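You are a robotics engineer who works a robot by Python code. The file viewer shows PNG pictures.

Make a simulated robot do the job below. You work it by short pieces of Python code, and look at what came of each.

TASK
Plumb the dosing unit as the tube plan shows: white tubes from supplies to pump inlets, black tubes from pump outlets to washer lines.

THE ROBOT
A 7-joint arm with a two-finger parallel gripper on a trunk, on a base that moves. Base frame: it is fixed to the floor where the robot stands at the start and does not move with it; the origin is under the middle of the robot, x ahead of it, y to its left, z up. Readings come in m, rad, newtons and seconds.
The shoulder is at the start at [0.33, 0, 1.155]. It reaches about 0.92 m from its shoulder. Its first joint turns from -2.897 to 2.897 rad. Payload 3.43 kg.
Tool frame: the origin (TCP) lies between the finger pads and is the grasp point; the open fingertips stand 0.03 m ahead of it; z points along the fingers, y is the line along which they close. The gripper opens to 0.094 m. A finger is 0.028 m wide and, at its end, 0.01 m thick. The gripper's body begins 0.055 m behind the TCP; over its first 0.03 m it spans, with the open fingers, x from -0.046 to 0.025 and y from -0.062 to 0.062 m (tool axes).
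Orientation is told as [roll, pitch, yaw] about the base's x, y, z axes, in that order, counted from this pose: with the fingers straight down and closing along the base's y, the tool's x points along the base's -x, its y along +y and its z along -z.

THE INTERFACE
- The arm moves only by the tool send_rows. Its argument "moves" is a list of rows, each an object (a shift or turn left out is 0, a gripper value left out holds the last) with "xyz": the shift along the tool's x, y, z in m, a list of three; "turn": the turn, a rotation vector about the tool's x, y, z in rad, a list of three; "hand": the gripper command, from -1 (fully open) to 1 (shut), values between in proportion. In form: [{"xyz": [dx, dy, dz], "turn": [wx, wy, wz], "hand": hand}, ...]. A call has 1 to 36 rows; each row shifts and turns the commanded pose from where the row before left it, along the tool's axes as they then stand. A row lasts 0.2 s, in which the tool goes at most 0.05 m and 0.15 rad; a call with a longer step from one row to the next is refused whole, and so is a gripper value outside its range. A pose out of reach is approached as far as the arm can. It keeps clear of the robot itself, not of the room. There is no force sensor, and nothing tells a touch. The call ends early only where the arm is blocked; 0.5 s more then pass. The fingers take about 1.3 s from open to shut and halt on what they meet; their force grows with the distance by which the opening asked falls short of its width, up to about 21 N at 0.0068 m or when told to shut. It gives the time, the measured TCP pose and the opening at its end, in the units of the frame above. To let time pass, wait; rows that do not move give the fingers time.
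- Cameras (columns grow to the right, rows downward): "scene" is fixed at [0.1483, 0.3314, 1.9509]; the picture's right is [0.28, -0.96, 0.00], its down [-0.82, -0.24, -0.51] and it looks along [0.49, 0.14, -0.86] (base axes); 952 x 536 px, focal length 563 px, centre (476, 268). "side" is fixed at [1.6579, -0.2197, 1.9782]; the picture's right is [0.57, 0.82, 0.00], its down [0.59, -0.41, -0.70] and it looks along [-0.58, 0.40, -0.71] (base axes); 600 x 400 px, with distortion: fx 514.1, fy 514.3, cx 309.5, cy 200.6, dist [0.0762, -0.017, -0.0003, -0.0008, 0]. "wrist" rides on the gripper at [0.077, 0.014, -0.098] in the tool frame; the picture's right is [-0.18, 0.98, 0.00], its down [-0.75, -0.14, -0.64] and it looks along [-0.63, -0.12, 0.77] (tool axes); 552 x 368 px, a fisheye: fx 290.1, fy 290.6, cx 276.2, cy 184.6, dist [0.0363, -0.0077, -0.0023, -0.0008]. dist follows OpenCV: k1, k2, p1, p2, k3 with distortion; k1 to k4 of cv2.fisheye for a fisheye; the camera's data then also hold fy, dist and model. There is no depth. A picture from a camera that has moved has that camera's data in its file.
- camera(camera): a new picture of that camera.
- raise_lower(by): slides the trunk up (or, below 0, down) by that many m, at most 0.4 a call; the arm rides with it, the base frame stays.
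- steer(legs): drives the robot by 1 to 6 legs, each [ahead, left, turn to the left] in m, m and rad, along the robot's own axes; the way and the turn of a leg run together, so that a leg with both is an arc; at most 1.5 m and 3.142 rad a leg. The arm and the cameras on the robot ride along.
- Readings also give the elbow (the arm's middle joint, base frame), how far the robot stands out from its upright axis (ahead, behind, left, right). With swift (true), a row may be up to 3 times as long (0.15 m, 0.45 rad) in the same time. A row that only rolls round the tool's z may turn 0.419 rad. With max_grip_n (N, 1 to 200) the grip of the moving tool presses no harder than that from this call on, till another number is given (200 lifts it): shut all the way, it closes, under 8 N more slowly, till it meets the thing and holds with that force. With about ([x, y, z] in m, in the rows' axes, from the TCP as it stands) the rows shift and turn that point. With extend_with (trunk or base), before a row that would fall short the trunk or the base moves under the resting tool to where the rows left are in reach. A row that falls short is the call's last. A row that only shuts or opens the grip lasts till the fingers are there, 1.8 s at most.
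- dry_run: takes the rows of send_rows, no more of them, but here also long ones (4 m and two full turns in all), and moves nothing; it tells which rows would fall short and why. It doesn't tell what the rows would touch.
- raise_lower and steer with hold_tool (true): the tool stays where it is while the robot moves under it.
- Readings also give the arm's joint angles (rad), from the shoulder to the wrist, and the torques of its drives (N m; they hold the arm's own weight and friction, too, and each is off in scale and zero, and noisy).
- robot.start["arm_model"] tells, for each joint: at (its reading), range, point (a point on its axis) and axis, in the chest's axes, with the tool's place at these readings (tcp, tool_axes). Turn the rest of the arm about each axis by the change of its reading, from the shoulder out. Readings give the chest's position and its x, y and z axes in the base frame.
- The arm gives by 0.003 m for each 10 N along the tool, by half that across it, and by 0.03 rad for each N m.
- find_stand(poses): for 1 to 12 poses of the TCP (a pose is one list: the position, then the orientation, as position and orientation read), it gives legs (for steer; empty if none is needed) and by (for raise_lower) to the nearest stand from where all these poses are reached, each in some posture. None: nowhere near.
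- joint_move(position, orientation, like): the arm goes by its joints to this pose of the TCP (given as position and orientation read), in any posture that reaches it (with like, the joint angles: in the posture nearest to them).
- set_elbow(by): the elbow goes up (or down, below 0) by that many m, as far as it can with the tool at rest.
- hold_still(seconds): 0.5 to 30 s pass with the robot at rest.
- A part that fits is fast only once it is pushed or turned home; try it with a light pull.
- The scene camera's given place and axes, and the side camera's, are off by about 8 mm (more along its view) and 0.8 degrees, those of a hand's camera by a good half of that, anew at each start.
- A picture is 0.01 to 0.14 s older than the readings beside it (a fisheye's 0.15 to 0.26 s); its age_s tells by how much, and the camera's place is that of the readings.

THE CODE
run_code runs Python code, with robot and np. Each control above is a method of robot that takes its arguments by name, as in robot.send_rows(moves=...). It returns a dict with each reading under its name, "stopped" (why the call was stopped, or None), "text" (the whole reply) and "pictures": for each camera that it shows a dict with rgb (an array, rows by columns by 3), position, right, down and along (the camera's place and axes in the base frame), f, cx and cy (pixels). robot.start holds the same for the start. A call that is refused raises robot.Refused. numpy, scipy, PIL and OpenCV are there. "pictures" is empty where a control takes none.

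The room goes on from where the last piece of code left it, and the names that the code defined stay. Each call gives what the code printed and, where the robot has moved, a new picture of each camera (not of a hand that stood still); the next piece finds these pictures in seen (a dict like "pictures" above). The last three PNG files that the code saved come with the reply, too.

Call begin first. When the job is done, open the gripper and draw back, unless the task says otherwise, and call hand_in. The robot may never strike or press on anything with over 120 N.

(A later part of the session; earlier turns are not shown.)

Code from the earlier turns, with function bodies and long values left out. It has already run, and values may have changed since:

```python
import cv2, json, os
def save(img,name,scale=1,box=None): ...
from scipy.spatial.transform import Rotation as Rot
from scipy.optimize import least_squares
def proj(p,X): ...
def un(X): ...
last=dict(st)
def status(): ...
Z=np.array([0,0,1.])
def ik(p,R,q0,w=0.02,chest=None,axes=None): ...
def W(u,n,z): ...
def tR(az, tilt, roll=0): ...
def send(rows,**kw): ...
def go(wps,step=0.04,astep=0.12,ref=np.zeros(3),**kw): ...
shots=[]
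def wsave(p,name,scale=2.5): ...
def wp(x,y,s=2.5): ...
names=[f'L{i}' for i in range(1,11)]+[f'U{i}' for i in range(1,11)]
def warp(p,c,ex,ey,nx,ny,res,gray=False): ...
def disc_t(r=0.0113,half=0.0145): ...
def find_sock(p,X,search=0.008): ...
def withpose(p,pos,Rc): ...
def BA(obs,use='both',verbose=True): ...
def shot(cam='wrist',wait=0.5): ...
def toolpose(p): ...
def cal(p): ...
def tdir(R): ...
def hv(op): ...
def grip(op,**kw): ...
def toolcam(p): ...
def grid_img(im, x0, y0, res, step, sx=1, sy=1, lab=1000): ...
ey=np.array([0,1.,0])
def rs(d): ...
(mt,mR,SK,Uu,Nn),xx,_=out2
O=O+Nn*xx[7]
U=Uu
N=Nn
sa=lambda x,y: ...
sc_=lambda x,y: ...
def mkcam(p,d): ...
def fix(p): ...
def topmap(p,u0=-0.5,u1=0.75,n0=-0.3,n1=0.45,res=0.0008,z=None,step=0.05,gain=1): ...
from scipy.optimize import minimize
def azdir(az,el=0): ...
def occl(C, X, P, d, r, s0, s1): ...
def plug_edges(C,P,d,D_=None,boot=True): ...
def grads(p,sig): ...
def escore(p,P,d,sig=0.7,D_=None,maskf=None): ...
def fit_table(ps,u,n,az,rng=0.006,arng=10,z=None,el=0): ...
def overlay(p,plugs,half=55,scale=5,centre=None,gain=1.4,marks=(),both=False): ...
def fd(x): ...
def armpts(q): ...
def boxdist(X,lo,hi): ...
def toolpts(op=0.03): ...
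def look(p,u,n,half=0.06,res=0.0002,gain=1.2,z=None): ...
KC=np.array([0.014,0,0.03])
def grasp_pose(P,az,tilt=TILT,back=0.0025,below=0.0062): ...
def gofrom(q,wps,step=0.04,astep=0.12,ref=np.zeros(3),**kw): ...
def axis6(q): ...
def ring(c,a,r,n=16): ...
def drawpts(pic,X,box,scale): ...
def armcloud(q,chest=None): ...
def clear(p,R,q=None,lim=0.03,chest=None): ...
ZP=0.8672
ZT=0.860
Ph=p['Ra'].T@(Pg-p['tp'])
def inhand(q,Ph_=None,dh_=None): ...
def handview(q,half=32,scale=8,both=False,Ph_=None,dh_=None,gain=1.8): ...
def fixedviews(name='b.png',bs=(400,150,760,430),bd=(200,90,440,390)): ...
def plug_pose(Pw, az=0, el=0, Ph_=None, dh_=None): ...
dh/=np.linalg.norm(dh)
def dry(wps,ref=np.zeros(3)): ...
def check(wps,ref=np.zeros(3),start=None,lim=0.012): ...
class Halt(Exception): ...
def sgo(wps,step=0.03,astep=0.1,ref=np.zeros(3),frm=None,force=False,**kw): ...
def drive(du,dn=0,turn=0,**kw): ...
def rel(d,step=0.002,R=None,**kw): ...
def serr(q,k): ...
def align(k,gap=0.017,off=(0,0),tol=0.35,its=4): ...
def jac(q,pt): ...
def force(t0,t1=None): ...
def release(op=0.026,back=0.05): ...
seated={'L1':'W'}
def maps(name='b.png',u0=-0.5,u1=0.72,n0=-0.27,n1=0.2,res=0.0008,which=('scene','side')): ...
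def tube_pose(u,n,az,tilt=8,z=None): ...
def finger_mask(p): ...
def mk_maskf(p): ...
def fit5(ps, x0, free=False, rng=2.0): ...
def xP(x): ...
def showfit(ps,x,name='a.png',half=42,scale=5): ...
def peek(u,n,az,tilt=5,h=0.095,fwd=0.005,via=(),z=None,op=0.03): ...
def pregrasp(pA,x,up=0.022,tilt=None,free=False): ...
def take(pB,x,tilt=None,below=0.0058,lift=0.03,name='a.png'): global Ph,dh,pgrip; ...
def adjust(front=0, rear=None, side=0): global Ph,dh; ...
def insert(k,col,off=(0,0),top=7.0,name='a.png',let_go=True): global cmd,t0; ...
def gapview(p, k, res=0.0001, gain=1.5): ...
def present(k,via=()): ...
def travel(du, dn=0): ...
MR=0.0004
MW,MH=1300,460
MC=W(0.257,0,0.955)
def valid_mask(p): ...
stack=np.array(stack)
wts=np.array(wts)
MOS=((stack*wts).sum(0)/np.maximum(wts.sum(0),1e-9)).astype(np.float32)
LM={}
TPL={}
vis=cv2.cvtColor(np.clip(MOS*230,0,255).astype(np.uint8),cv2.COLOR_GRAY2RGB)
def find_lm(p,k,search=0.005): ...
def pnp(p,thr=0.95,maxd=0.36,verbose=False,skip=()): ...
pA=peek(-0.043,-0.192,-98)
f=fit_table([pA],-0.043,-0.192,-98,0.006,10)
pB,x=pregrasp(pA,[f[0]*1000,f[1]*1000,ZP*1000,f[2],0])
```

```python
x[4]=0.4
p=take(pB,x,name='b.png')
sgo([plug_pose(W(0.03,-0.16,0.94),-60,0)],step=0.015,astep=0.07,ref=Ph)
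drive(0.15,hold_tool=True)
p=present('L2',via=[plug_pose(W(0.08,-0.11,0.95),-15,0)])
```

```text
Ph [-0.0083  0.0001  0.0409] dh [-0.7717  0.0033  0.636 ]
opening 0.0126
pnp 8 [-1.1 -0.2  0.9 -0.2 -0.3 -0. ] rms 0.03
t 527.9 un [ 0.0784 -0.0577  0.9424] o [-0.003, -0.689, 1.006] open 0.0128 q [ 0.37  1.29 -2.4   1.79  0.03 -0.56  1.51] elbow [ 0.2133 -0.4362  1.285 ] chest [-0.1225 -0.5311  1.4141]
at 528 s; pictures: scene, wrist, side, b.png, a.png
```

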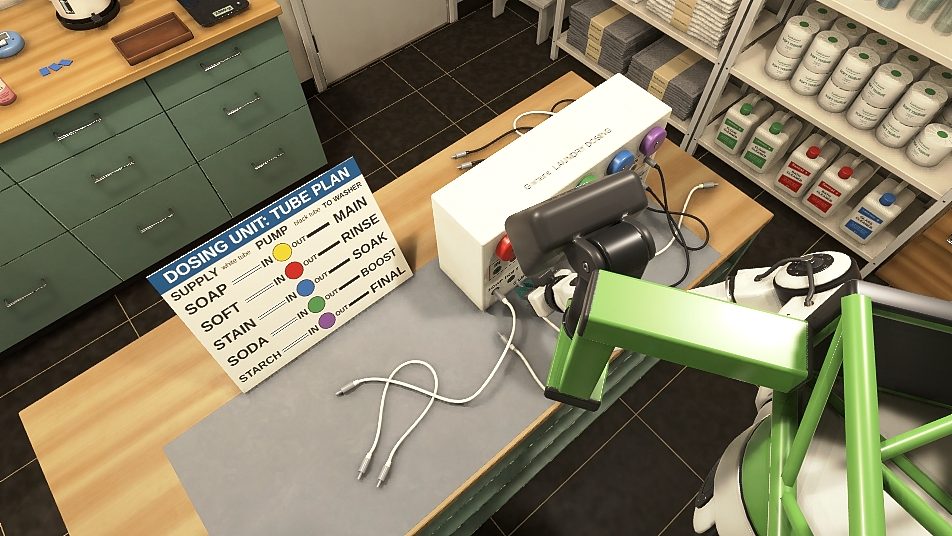

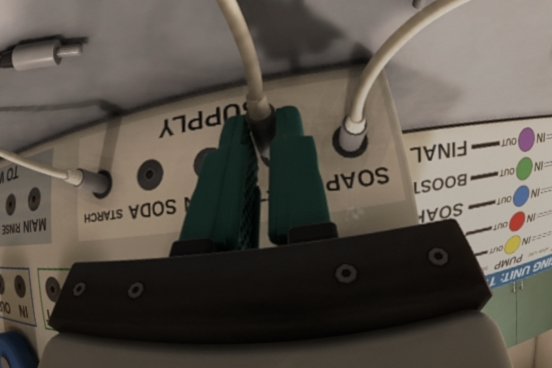

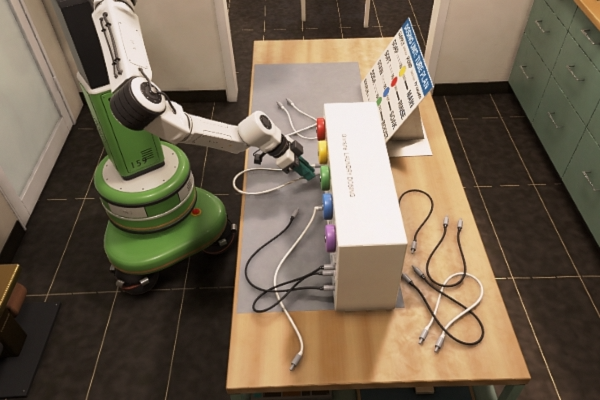

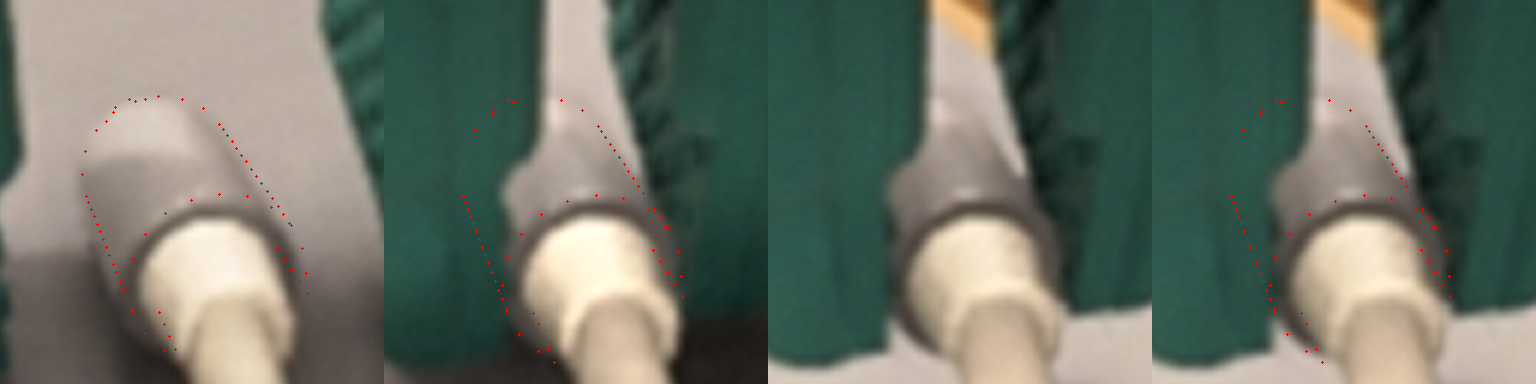

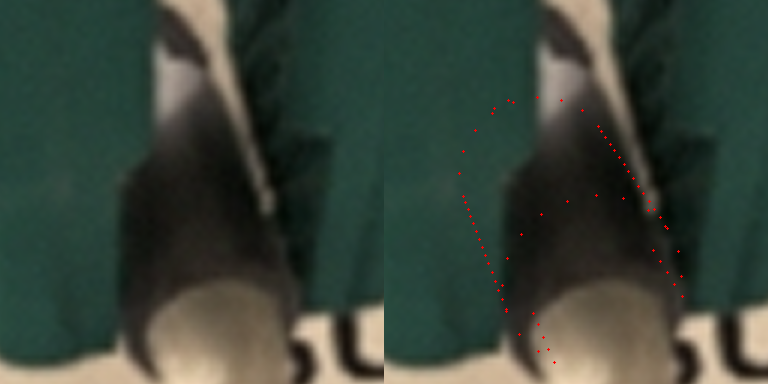

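```python
rel(-N*0.03,step=0.01); p=pnp(shot())
def fit_hand(p,pitches=range(-30,31,4),free=True):
    tc=toolcam(p); tc.pop('_g',None); mf=mk_maskf(tc); piv=Ph-dh*0.021
    def mk(x):
        d=Rot.from_rotvec(ey*np.radians(x[0])).as_matrix()@dh; up=np.cross(ey,dh); up*=np.sign(-up[2])
        return piv+d*0.021+dh*x[1]/1000+up*x[2]/1000,d
    f=lambda x:-escore(tc,*mk(x),0.8,None,mf)+0.004*(x[1]**2+x[2]**2)
    r=sorted((minimize(f,[a,0,0],method='Nelder-Mead',options=dict(initial_simplex=np.array([a,0,0])+np.vstack([np.zeros(3),np.diag([2,.5,.5])]),maxfev=120)) for a in pitches),key=lambda s:s.fun)
    print([(s.x.round(1).tolist(),round(-s.fun,3)) for s in r[:4]]); return mk(r[0].x)
P2,d2=fit_hand(p); print(P2,d2)
save(handview(p,both=True,gain=1.8,scale=6,Ph_=P2,dh_=d2,half=40),'a.png')
fixedviews('b.png',bs=(420,260,620,430),bd=(215,110,345,230))
```

```text
[([-14.1, -0.6, -0.7], np.float64(0.137)), ([-12.2, -0.1, -0.8], np.float64(0.136)), ([-10.7, 0.2, -0.5], np.float64(0.135)), ([-20.9, -0.4, 0.4], np.float64(0.108))]
[-0.0102  0.0007  0.0366] [-0.9036  0.      0.4284]
at 530 s; pictures: scene, wrist, side, a.png, b.png
```

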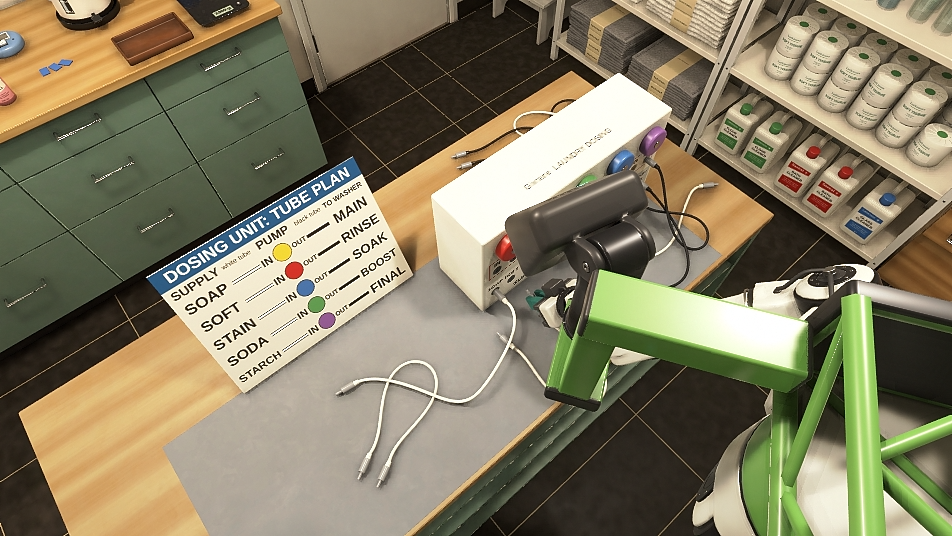

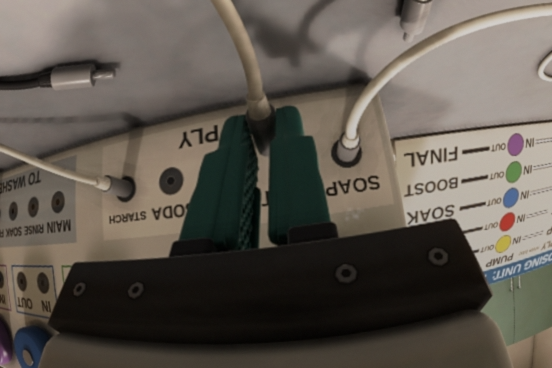

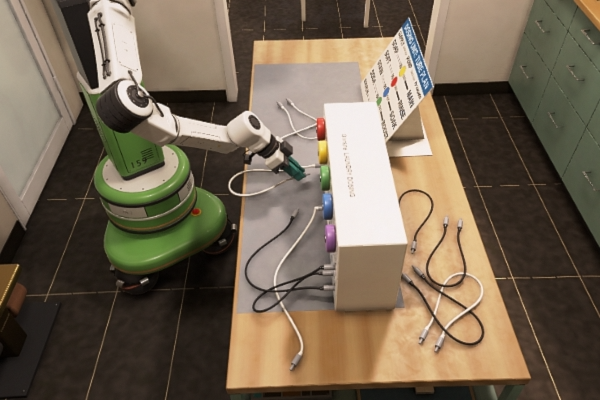

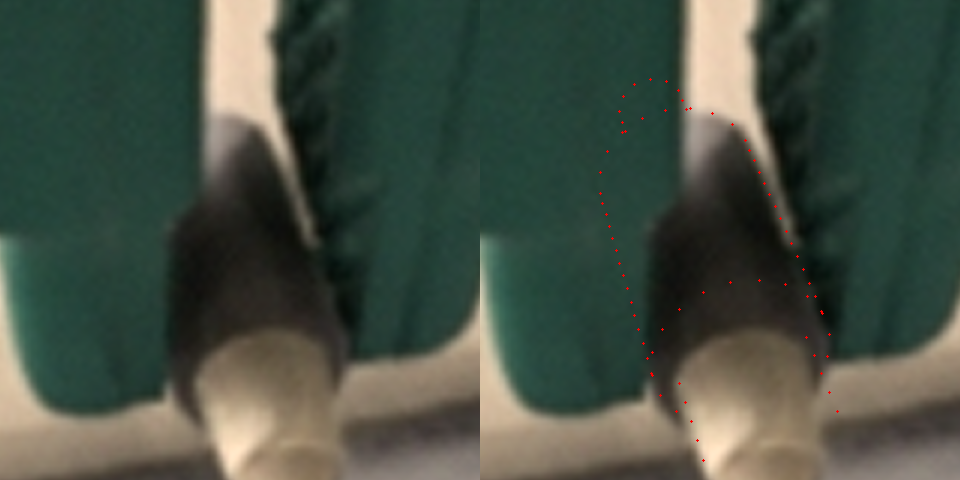

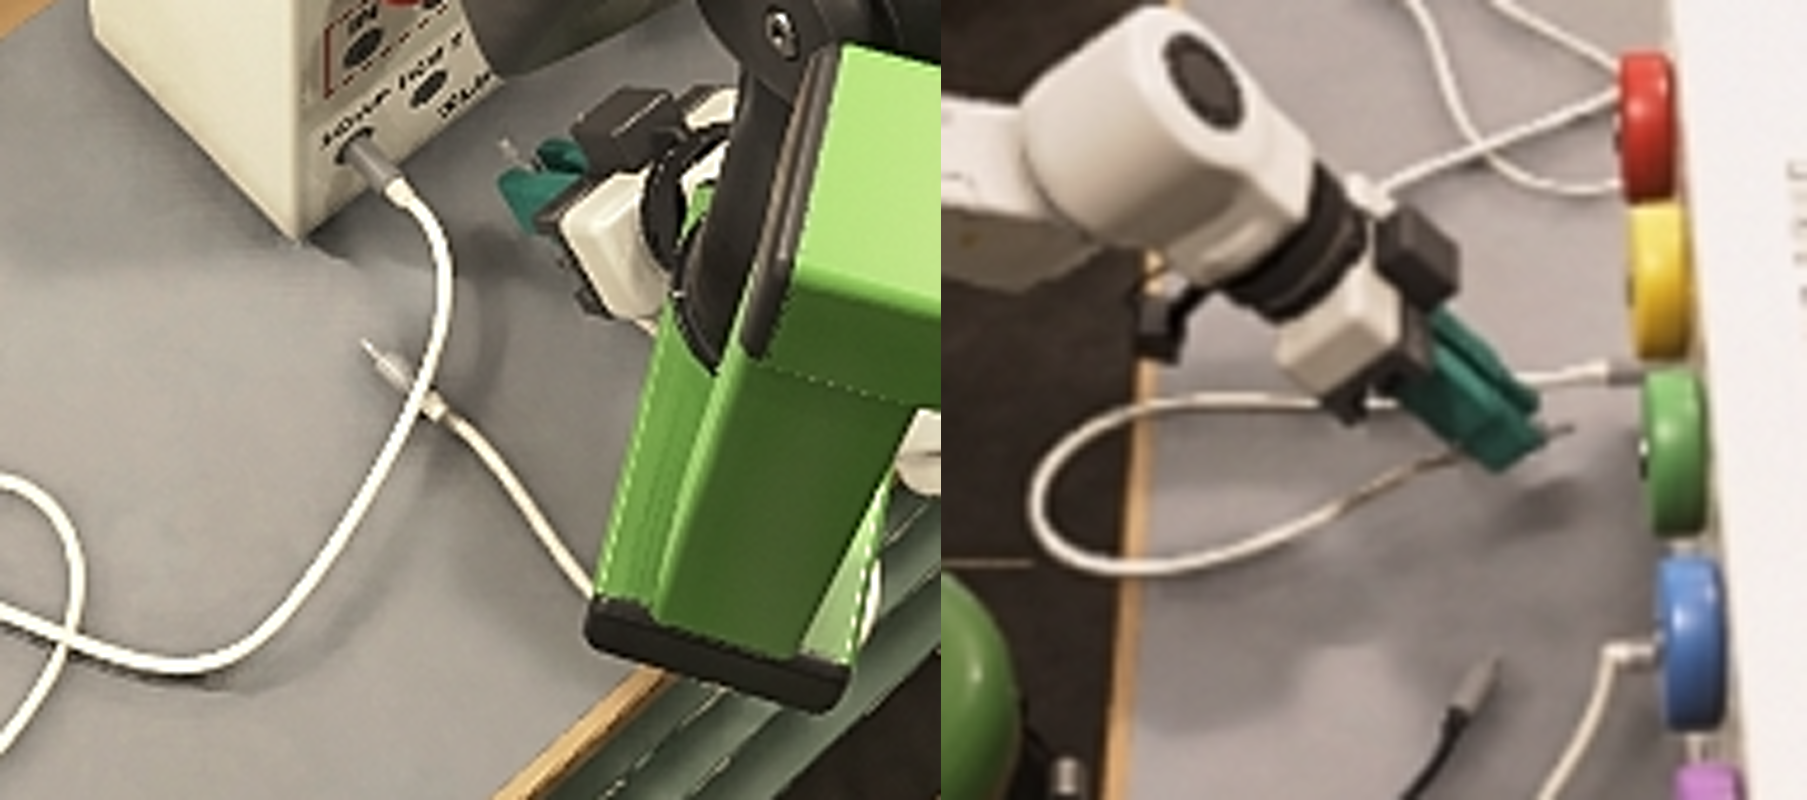

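```python
gp,gR=grasp_pose(W(0.095,-0.065,ZP),-15)
sgo([(gp+Z*0.03,gR),(gp+Z*0.001,gR)],step=0.008,astep=0.04,ref=Ph)
grip(0.03); rel(Z*0.03,step=0.01)
sgo([(W(0.09,-0.105,0.96),tR(-15,18))]); pA=pnp(shot()); f=fit_table([pA],0.095,-0.065,-15,0.0075,10); print(f); save(look(pA,0.06,-0.08,0.09,0.0003),'b.png')
pB,x=pregrasp(pA,[f[0]*1000,f[1]*1000,ZP*1000,f[2],0]); status()
```

```text
(np.float64(0.0927430044472282), np.float64(-0.06340914385877433), np.float64(-8.594485583340258), np.float64(0.1611131302645251))
fit2 [ 92.6 -63.5 867.3  -8.9   0.3] 0.152
t 538.6 un [ 0.0882 -0.095   0.9161] o [-0.003, -0.693, 0.859] open 0.0297 q [ 0.57  1.08 -2.35  1.82  0.01 -0.71  1.33] elbow [ 0.1935 -0.5054  1.2148] chest [-0.1229 -0.5295  1.4131]
at 539 s; pictures: scene, wrist, side, b.png, a.png
```

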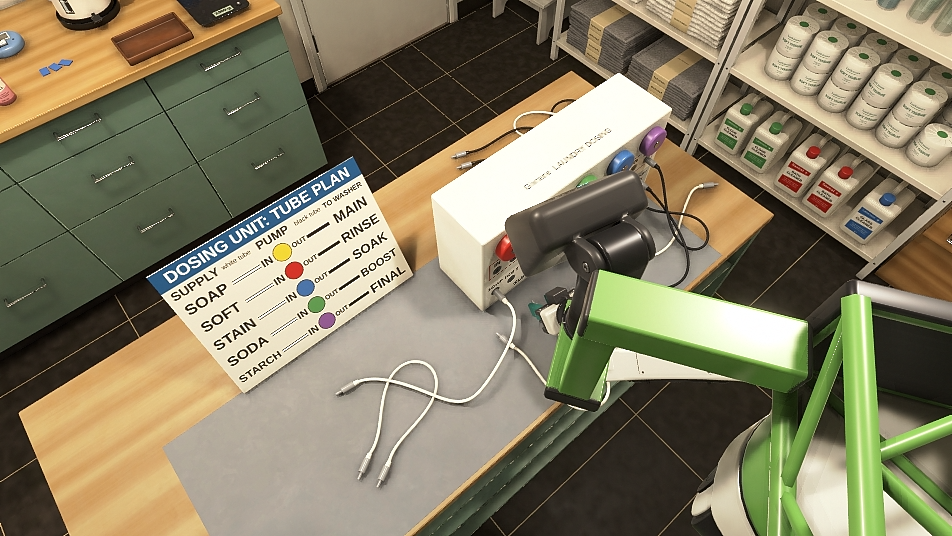

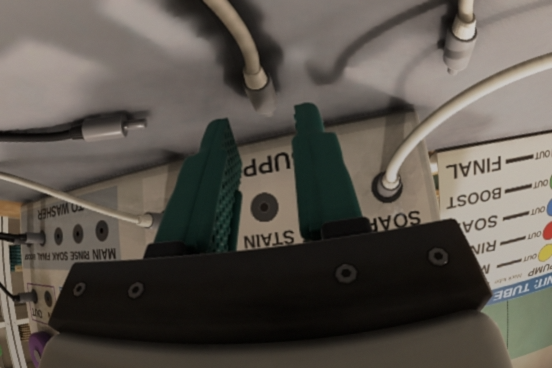

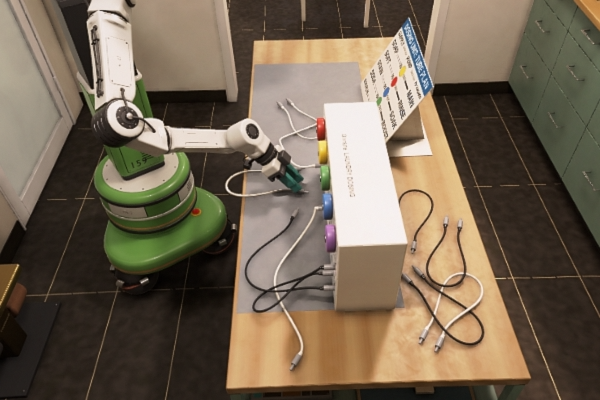

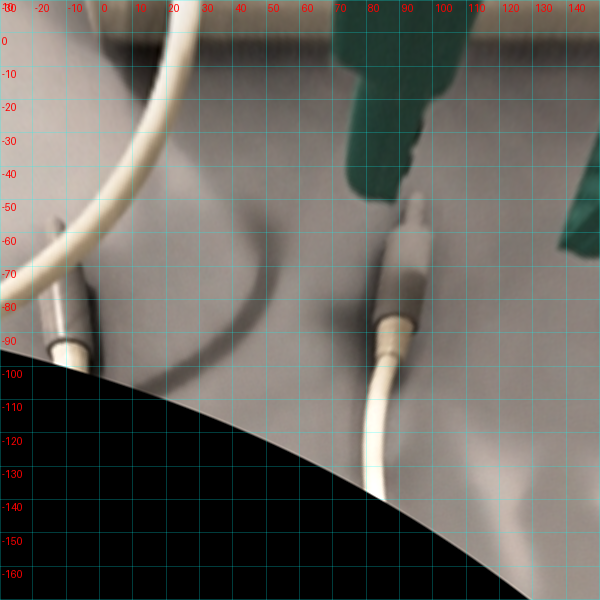

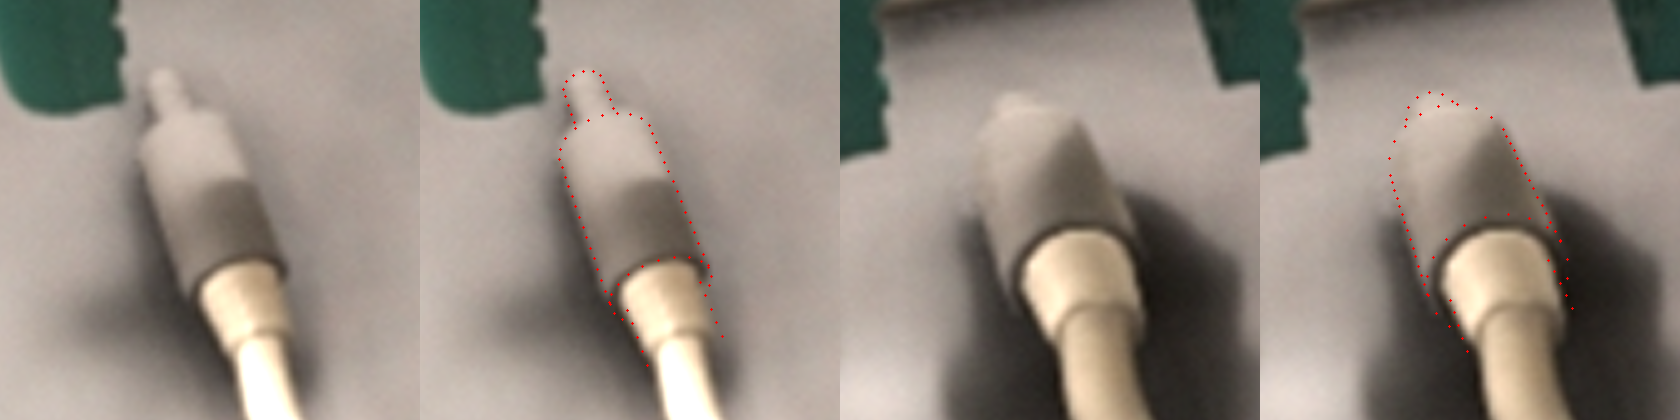

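```python
p=take(pB,x,below=0.0063,name='b.png')
sgo([plug_pose(SK['L2']-N*0.05),plug_pose(SK['L2']-N*0.025)],step=0.01,astep=0.05,ref=Ph); p=pnp(shot(),verbose=True)
save(handview(p,both=True,gain=1.7,scale=6),'a.png')
```

```text
Ph [-0.0087 -0.      0.0405] dh [-0.7645 -0.0022  0.6446]
opening 0.0128
pnp 8 [-0.3  0.2  0.2 -0.3 -0.5 -0.2] rms 0.03
at 546 s; pictures: scene, wrist, side, b.png, a.png
```

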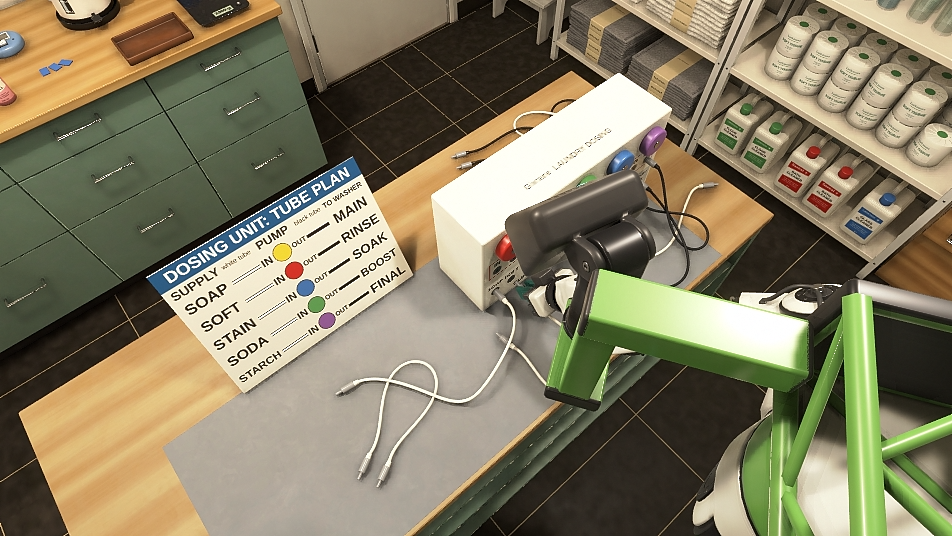

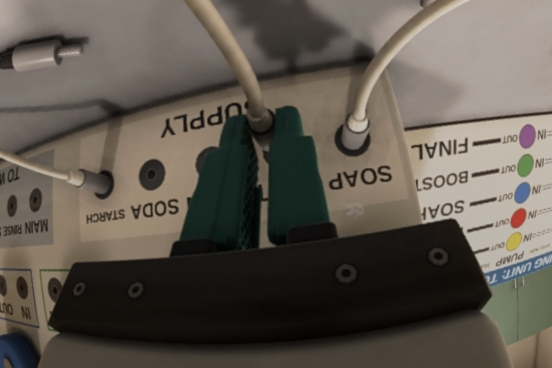

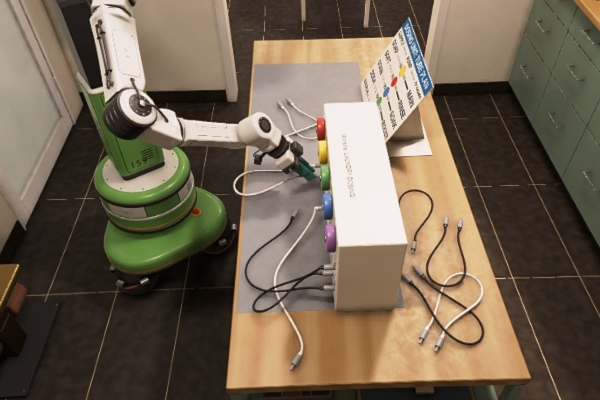

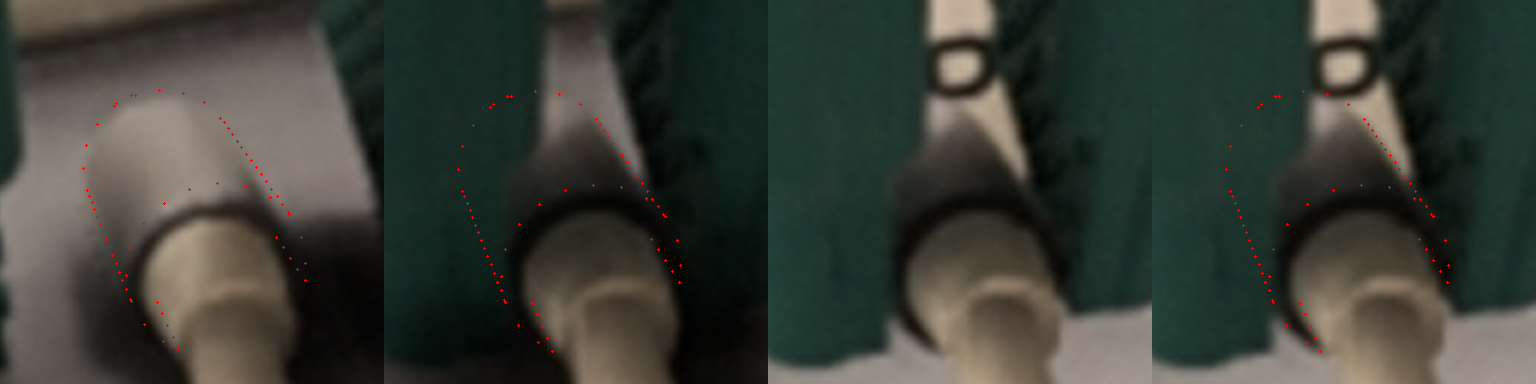

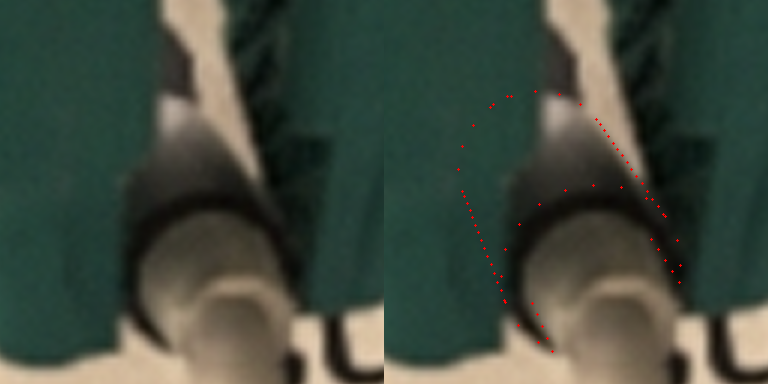

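```python
adjust(-0.6,-1.6)
insert('L2','W')
sgo([(W(0.02,-0.17,1.03),tR(0,3))]); p=pnp(shot()); save(look(p,0.0,-0.13,0.11,0.0003),'b.png')
```

```text
Ph [-0.0085  0.0007  0.0408] pitch change -0.1
 align L2 [  1.85 -25.24   0.29] ang 0.49 n 8
 align L2 [  0.25 -16.93  -0.5 ] ang 0.12 n 7
 align L2 [  0.4  -16.9    0.09] ang 0.11 n 7
 align L2 [ -0.6  -16.76   0.19] ang 0.14 n 7
 cmd -6.0 meas [-0.1 -7.3  0.1] 8 0.0128 F [-0.2  6.5 -2.3]
 cmd 1.0 meas [-0.  -4.5  0.1] 7 0.0128 F [ 1.  16.2 -3.7]
 cmd 5.0 meas [-0.   0.  -0.1] 7 0.0128 F [ 0.6 16.7 -2.7]
 cmd 7.0 meas [-0.   0.1 -0.1] 7 0.0128 F [ 1.2 18.7 -3.3]
 cmd -1.4 meas [-0. -0.  0.] 7 0.0128 F [-1.3 -1.2  0.8]
 cmd -2.6 meas [-0.  -0.   0.1] 7 0.0128 F [-0.8 -6.   1.6]
SEATED L2 {'L1': 'W', 'L5': 'W', 'L10': 'B', 'L9': 'B', 'U10': 'B', 'L2': 'W'}
at 564 s; pictures: scene, wrist, side, a.png, b.png
```

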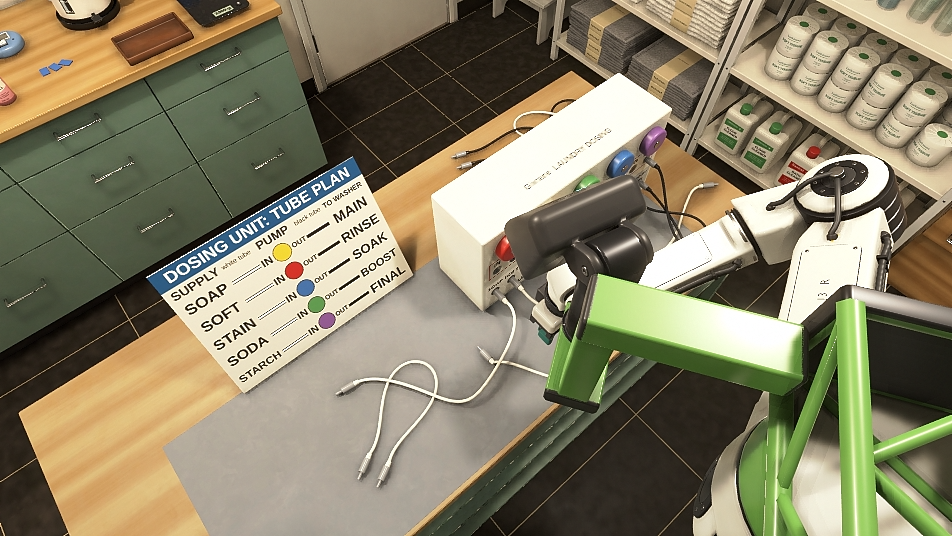

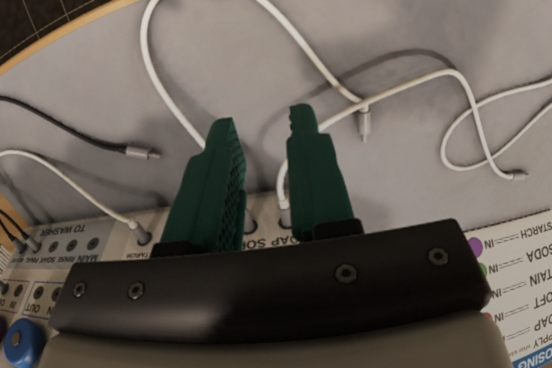

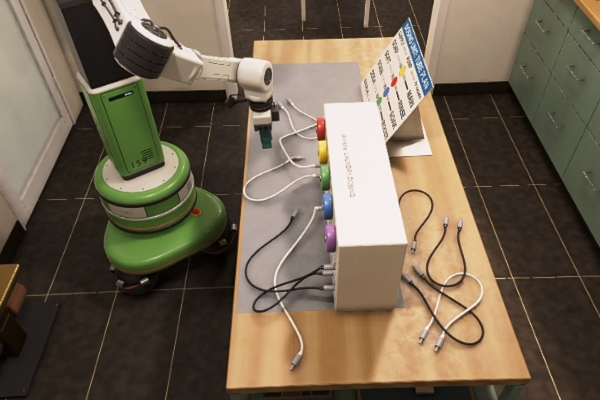

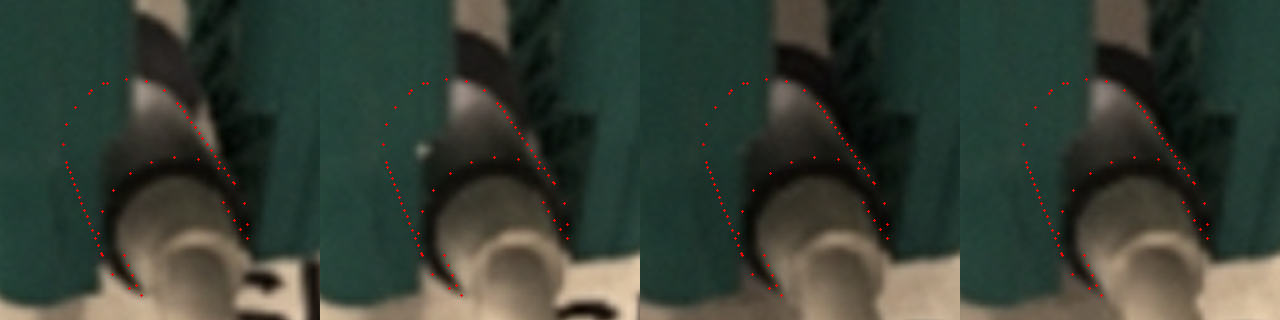

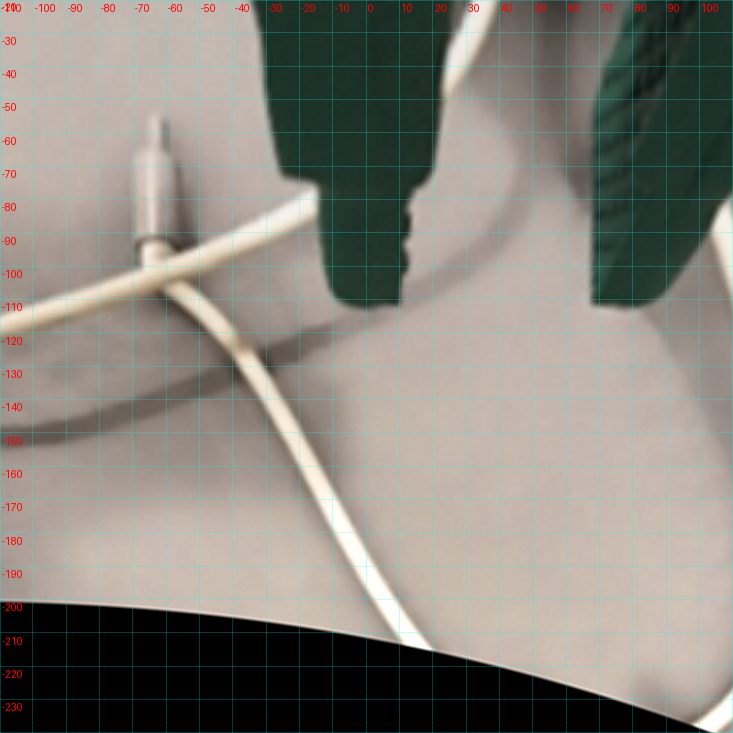

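```python
def pinch(u,n,az,tilt=8,z=None,op=0.03,via=()):
    if abs(last['opening']-op)>0.003: grip(op)
    gp,gR=tube_pose(u,n,az,tilt,z)
    sgo(list(via)+[(gp+Z*0.06,gR),(gp+Z*0.02,gR)]); p=pnp(shot()); sgo([(gp,gR)],frm=p,step=0.005)
    grip(0,max_grip_n=10); print('opening',last['opening'])
    if not 0.003<last['opening']<0.0075: raise Halt('no tube')
pinch(-0.009,-0.174,29)
tp_=lambda u,n,az,h=0.002,t=8:tube_pose(u,n,az,t,ZT+h)
sgo([tp_(0.03,-0.232,35),tp_(0.04,-0.225,85),tp_(0.0,-0.195,88,0.001)],step=0.008,astep=0.06,ref=KC)
grip(0.03); rel(Z*0.04,step=0.02); sgo([(W(-0.08,-0.18,0.98),tR(80,3))]); pA=pnp(shot()); save(look(pA,-0.08,-0.17,0.09,0.0003),'b.png')
```

```text
opening 0.0053
at 581 s; pictures: scene, wrist, side, b.png
```

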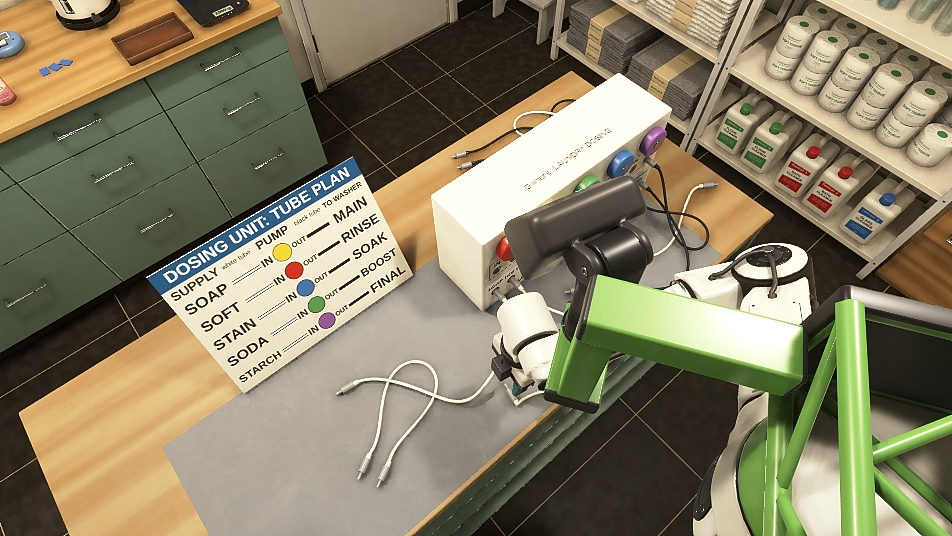

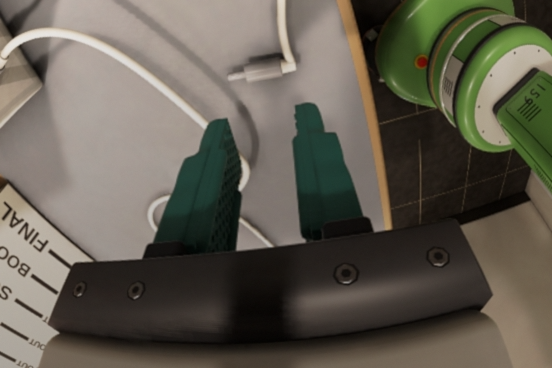

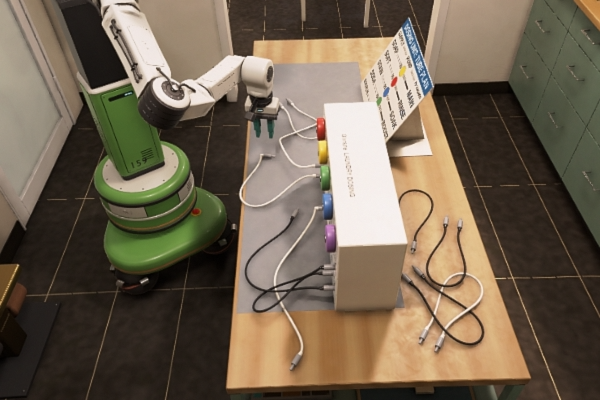

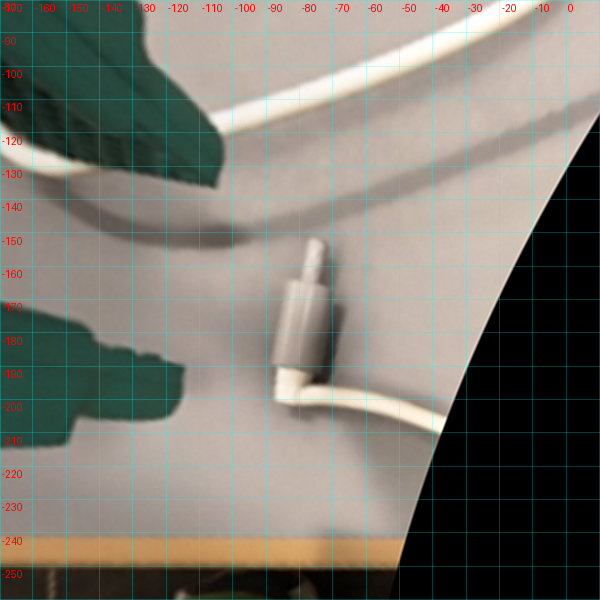

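```python
f=fit_table([pA],-0.0775,-0.165,-10,0.003,5); print(f); grip(0.025)
sgo([(W(-0.08,-0.18,0.97),tR(-10,10))])
pB,x=pregrasp(pA,[f[0]*1000,f[1]*1000,ZP*1000,f[2],0]); status()
```

```text
(np.float64(-0.077191729829075), np.float64(-0.1655649011219081), np.float64(-8.699830413196725), np.float64(0.14091697013660553))
Traceback (most recent call last):
  File "code70", line 4, in <module>
    pB,x=pregrasp(pA,[f[0]*1000,f[1]*1000,ZP*1000,f[2],0]); status()
         ~~~~~~~~^^^^^^^^^^^^^^^^^^^^^^^^^^^^^^^^^^^^^^^^^
  File "code43", line 41, in pregrasp
    sgo([(gp+Z*(up+0.02),gR),(gp+Z*up,gR)]); pB=pnp(shot())
    ~~~^^^^^^^^^^^^^^^^^^^^^^^^^^^^^^^^^^^^
  File "code31", line 15, in sgo
    if 'short' in t and 'would fall short' in t: raise Halt(t)
                                                 ^^^^^^^^^^^^^
Halt: would fall short: row 2, 3 (row 2: joint 3 at its end (1 is at the shoulder); short by 0.009 m and 0.105 rad; another posture of the arm reaches the last pose; with extend_with the robot looks for a place from which the rows are in reach)
at 585 s; pictures: scene, wrist, side
```

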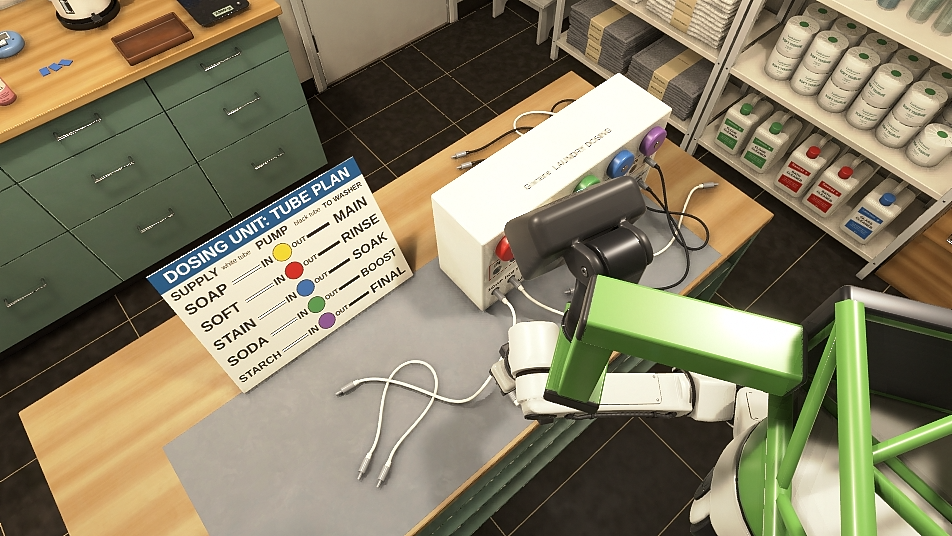

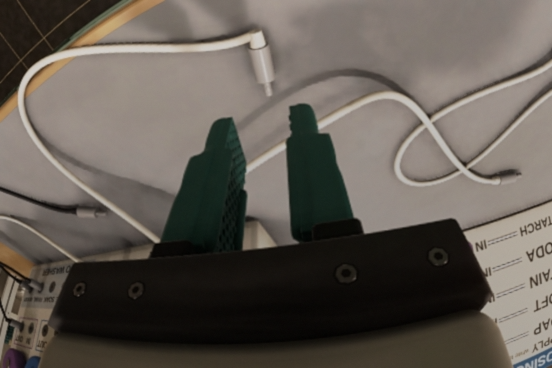

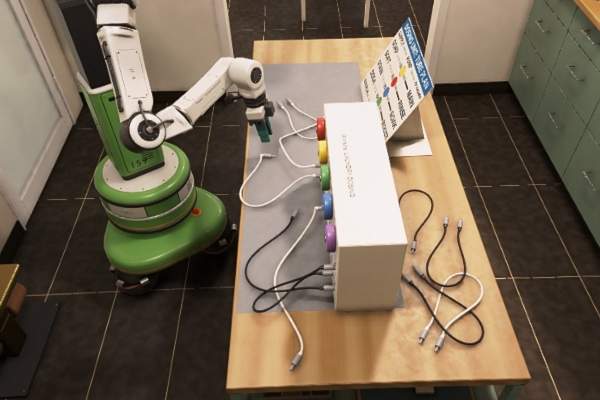

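```python
drive(-0.12,-0.04,hold_tool=True); pA=pnp(shot()); f=fit_table([pA],-0.0772,-0.1655,-9,0.003,5); print(f)
pB,x=pregrasp(pA,[f[0]*1000,f[1]*1000,ZP*1000,f[2],0]); status()
```

```text
(np.float64(-0.07766103887477525), np.float64(-0.1650705564202115), np.float64(-9.960562974906992), np.float64(0.1444100146224123))
fit2 [ -77.4 -164.8  866.7   -9.6    0.4] 0.156
t 591.3 un [-0.0832 -0.1976  0.9157] o [0.005, -0.703, 0.833] open 0.0252 q [ 1.01  0.76 -2.41  2.03 -0.04 -0.91  0.87] elbow [-0.0214 -0.6461  1.1218] chest [-0.2435 -0.572   1.4085]
at 591 s; pictures: scene, wrist, side, a.png
```

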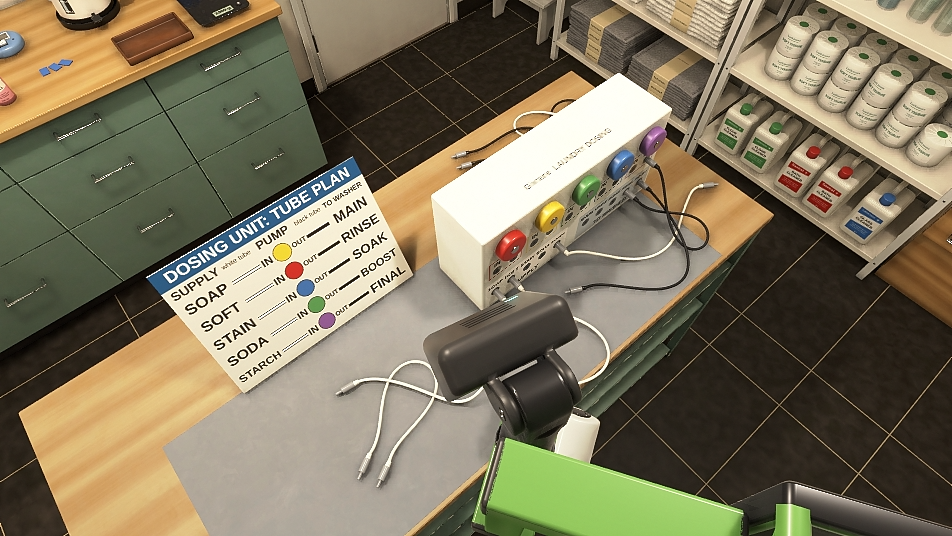

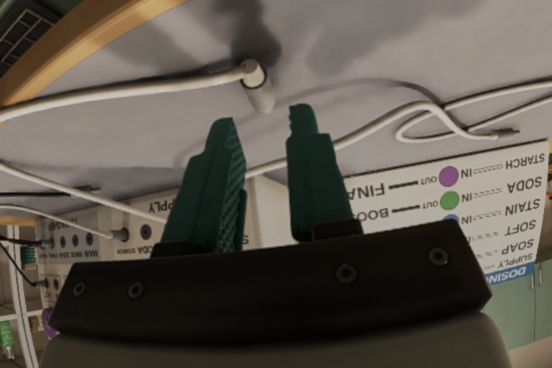

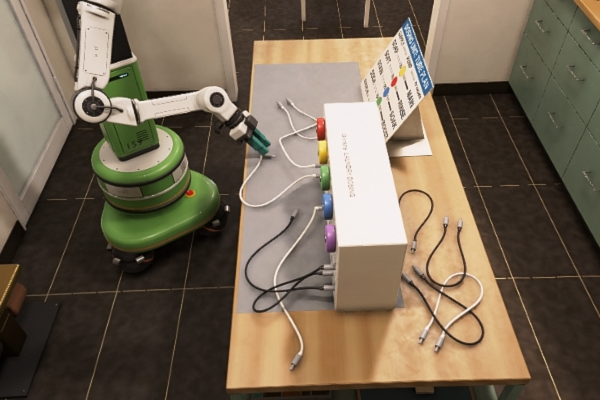

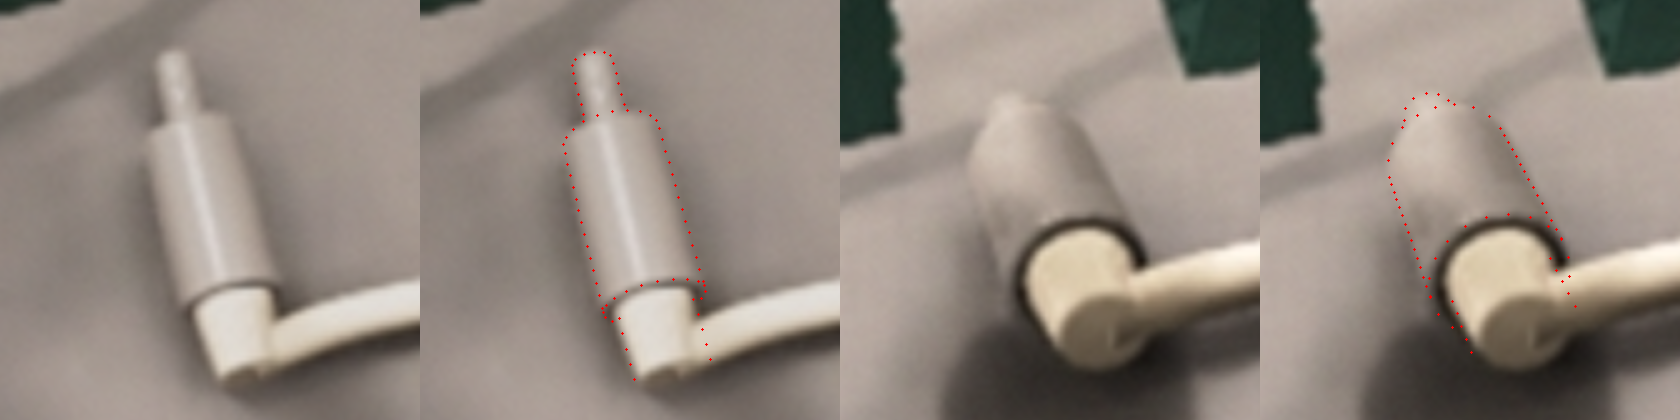

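```python
x[2]=867.0
p=take(pB,x,below=0.006,name='b.png')
sgo([plug_pose(W(-0.04,-0.14,0.98),0,0)],step=0.015,astep=0.07,ref=Ph); drive(0.06,0.04,hold_tool=True)
p=present('U1')
```

```text
Ph [-0.008  -0.0008  0.0415] dh [-0.7715  0.0034  0.6363]
opening 0.0131
pnp 15 [-0.   0.3 -0.3 -0.4  0.   0.2] rms 0.04
t 603.5 un [ 0.0347 -0.0579  1.0232] o [0.0, -0.688, 1.012] open 0.013 q [ 0.62  1.05 -2.    2.02  0.48 -0.9   0.72] elbow [ 0.129  -0.5126  1.2113] chest [-0.1833 -0.5314  1.4073]
at 604 s; pictures: scene, wrist, side, b.png, a.png
```

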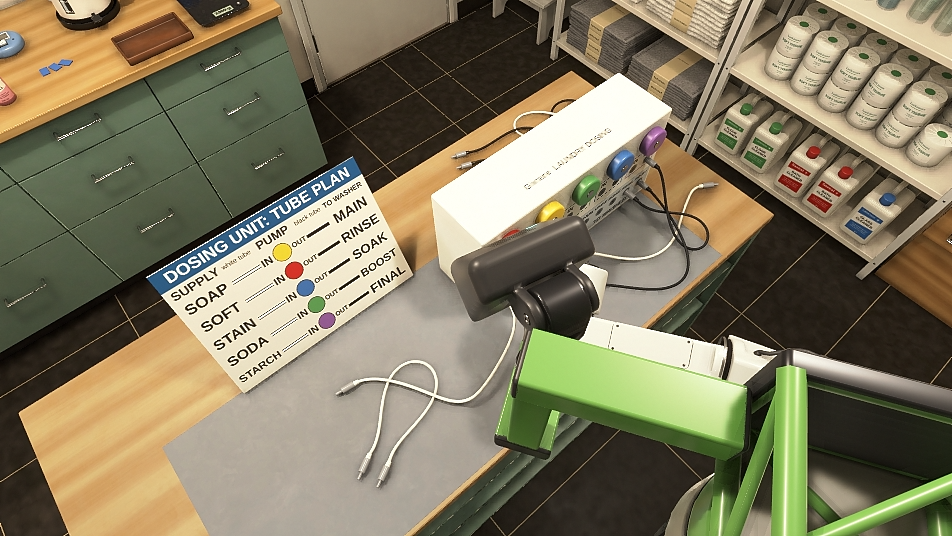

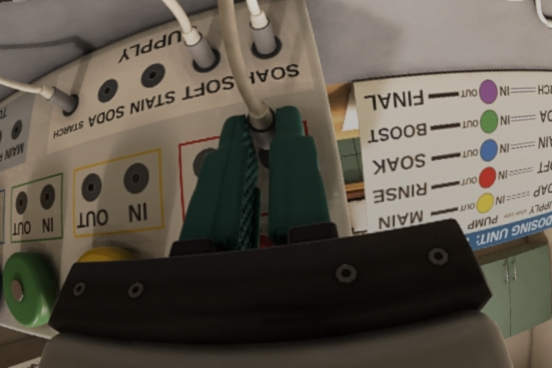

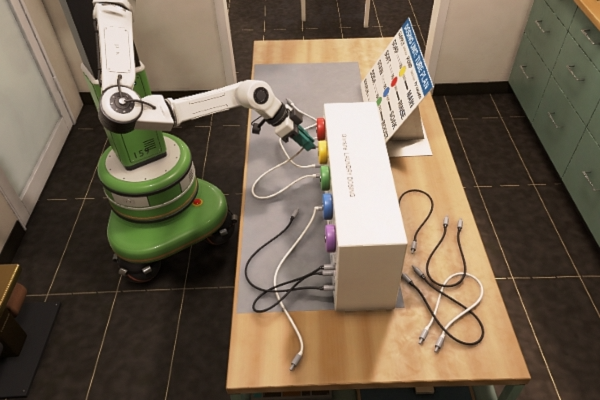

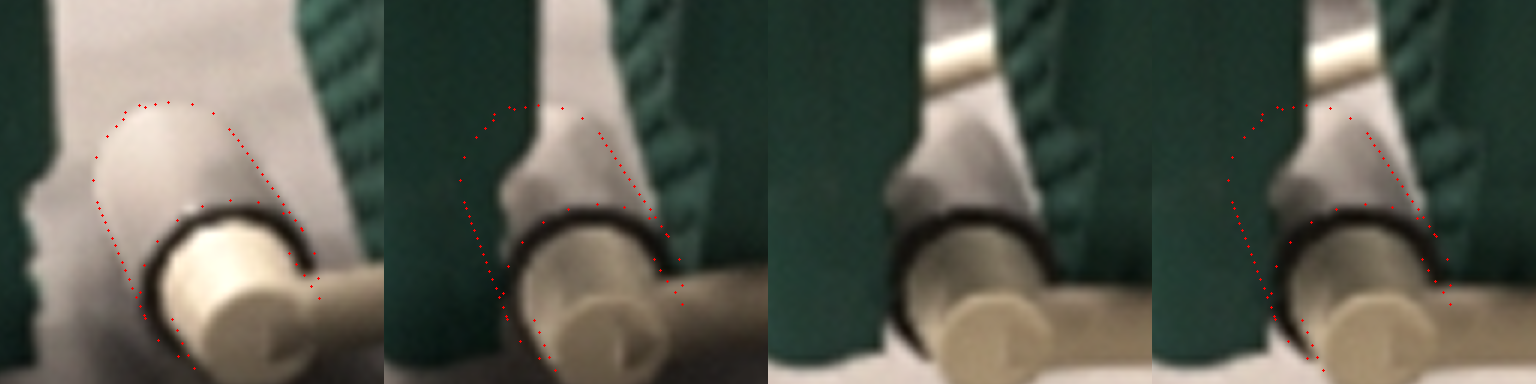

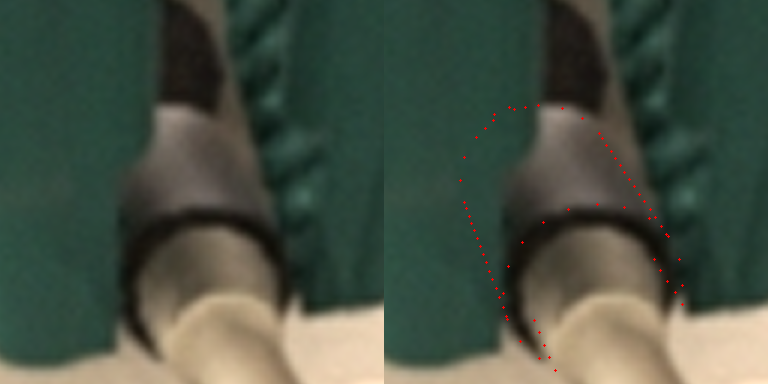

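```python
def adjust_side(front,rear):
    global Ph,dh
    a,b=front*0.00053,rear*0.00045; Ph=Ph+ey*a; dh=dh+ey*(a-b)/0.026; dh/=np.linalg.norm(dh)
adjust(0.2,-0.6); adjust_side(-1.0,0.9)
insert('U1','W')
```

```text
Ph [-0.008   0.0007  0.0414] pitch change -0.2
 align U1 [  0.46 -24.85  -1.4 ] ang 1.93 n 15
 align U1 [  0.29 -16.76   0.24] ang 0.4 n 14
 cmd -6.0 meas [ 0.  -8.3  0.3] 13 0.0129 F [1.6 2.7 0.2]
 cmd 1.0 meas [ 0.8 -4.7  0.2] 13 0.0127 F [ 1.4 13.3  0.5]
 cmd 5.0 meas [ 0.7 -0.4 -0.2] 13 0.0127 F [ 1.6 14.4  1. ]
 cmd 7.0 meas [ 0.7 -0.4 -0.3] 13 0.0127 F [ 1.7 18.8 -0.2]
 cmd -1.9 meas [ 0.6 -0.4  0.4] 13 0.0127 F [-0.1 -1.5  1.3]
 cmd -3.1 meas [ 0.6 -0.5  0.6] 13 0.0127 F [-1.4 -7.4  2.8]
SEATED U1 {'L1': 'W', 'L5': 'W', 'L10': 'B', 'L9': 'B', 'U10': 'B', 'L2': 'W', 'U1': 'W'}
at 618 s; pictures: scene, wrist, side, a.png
```

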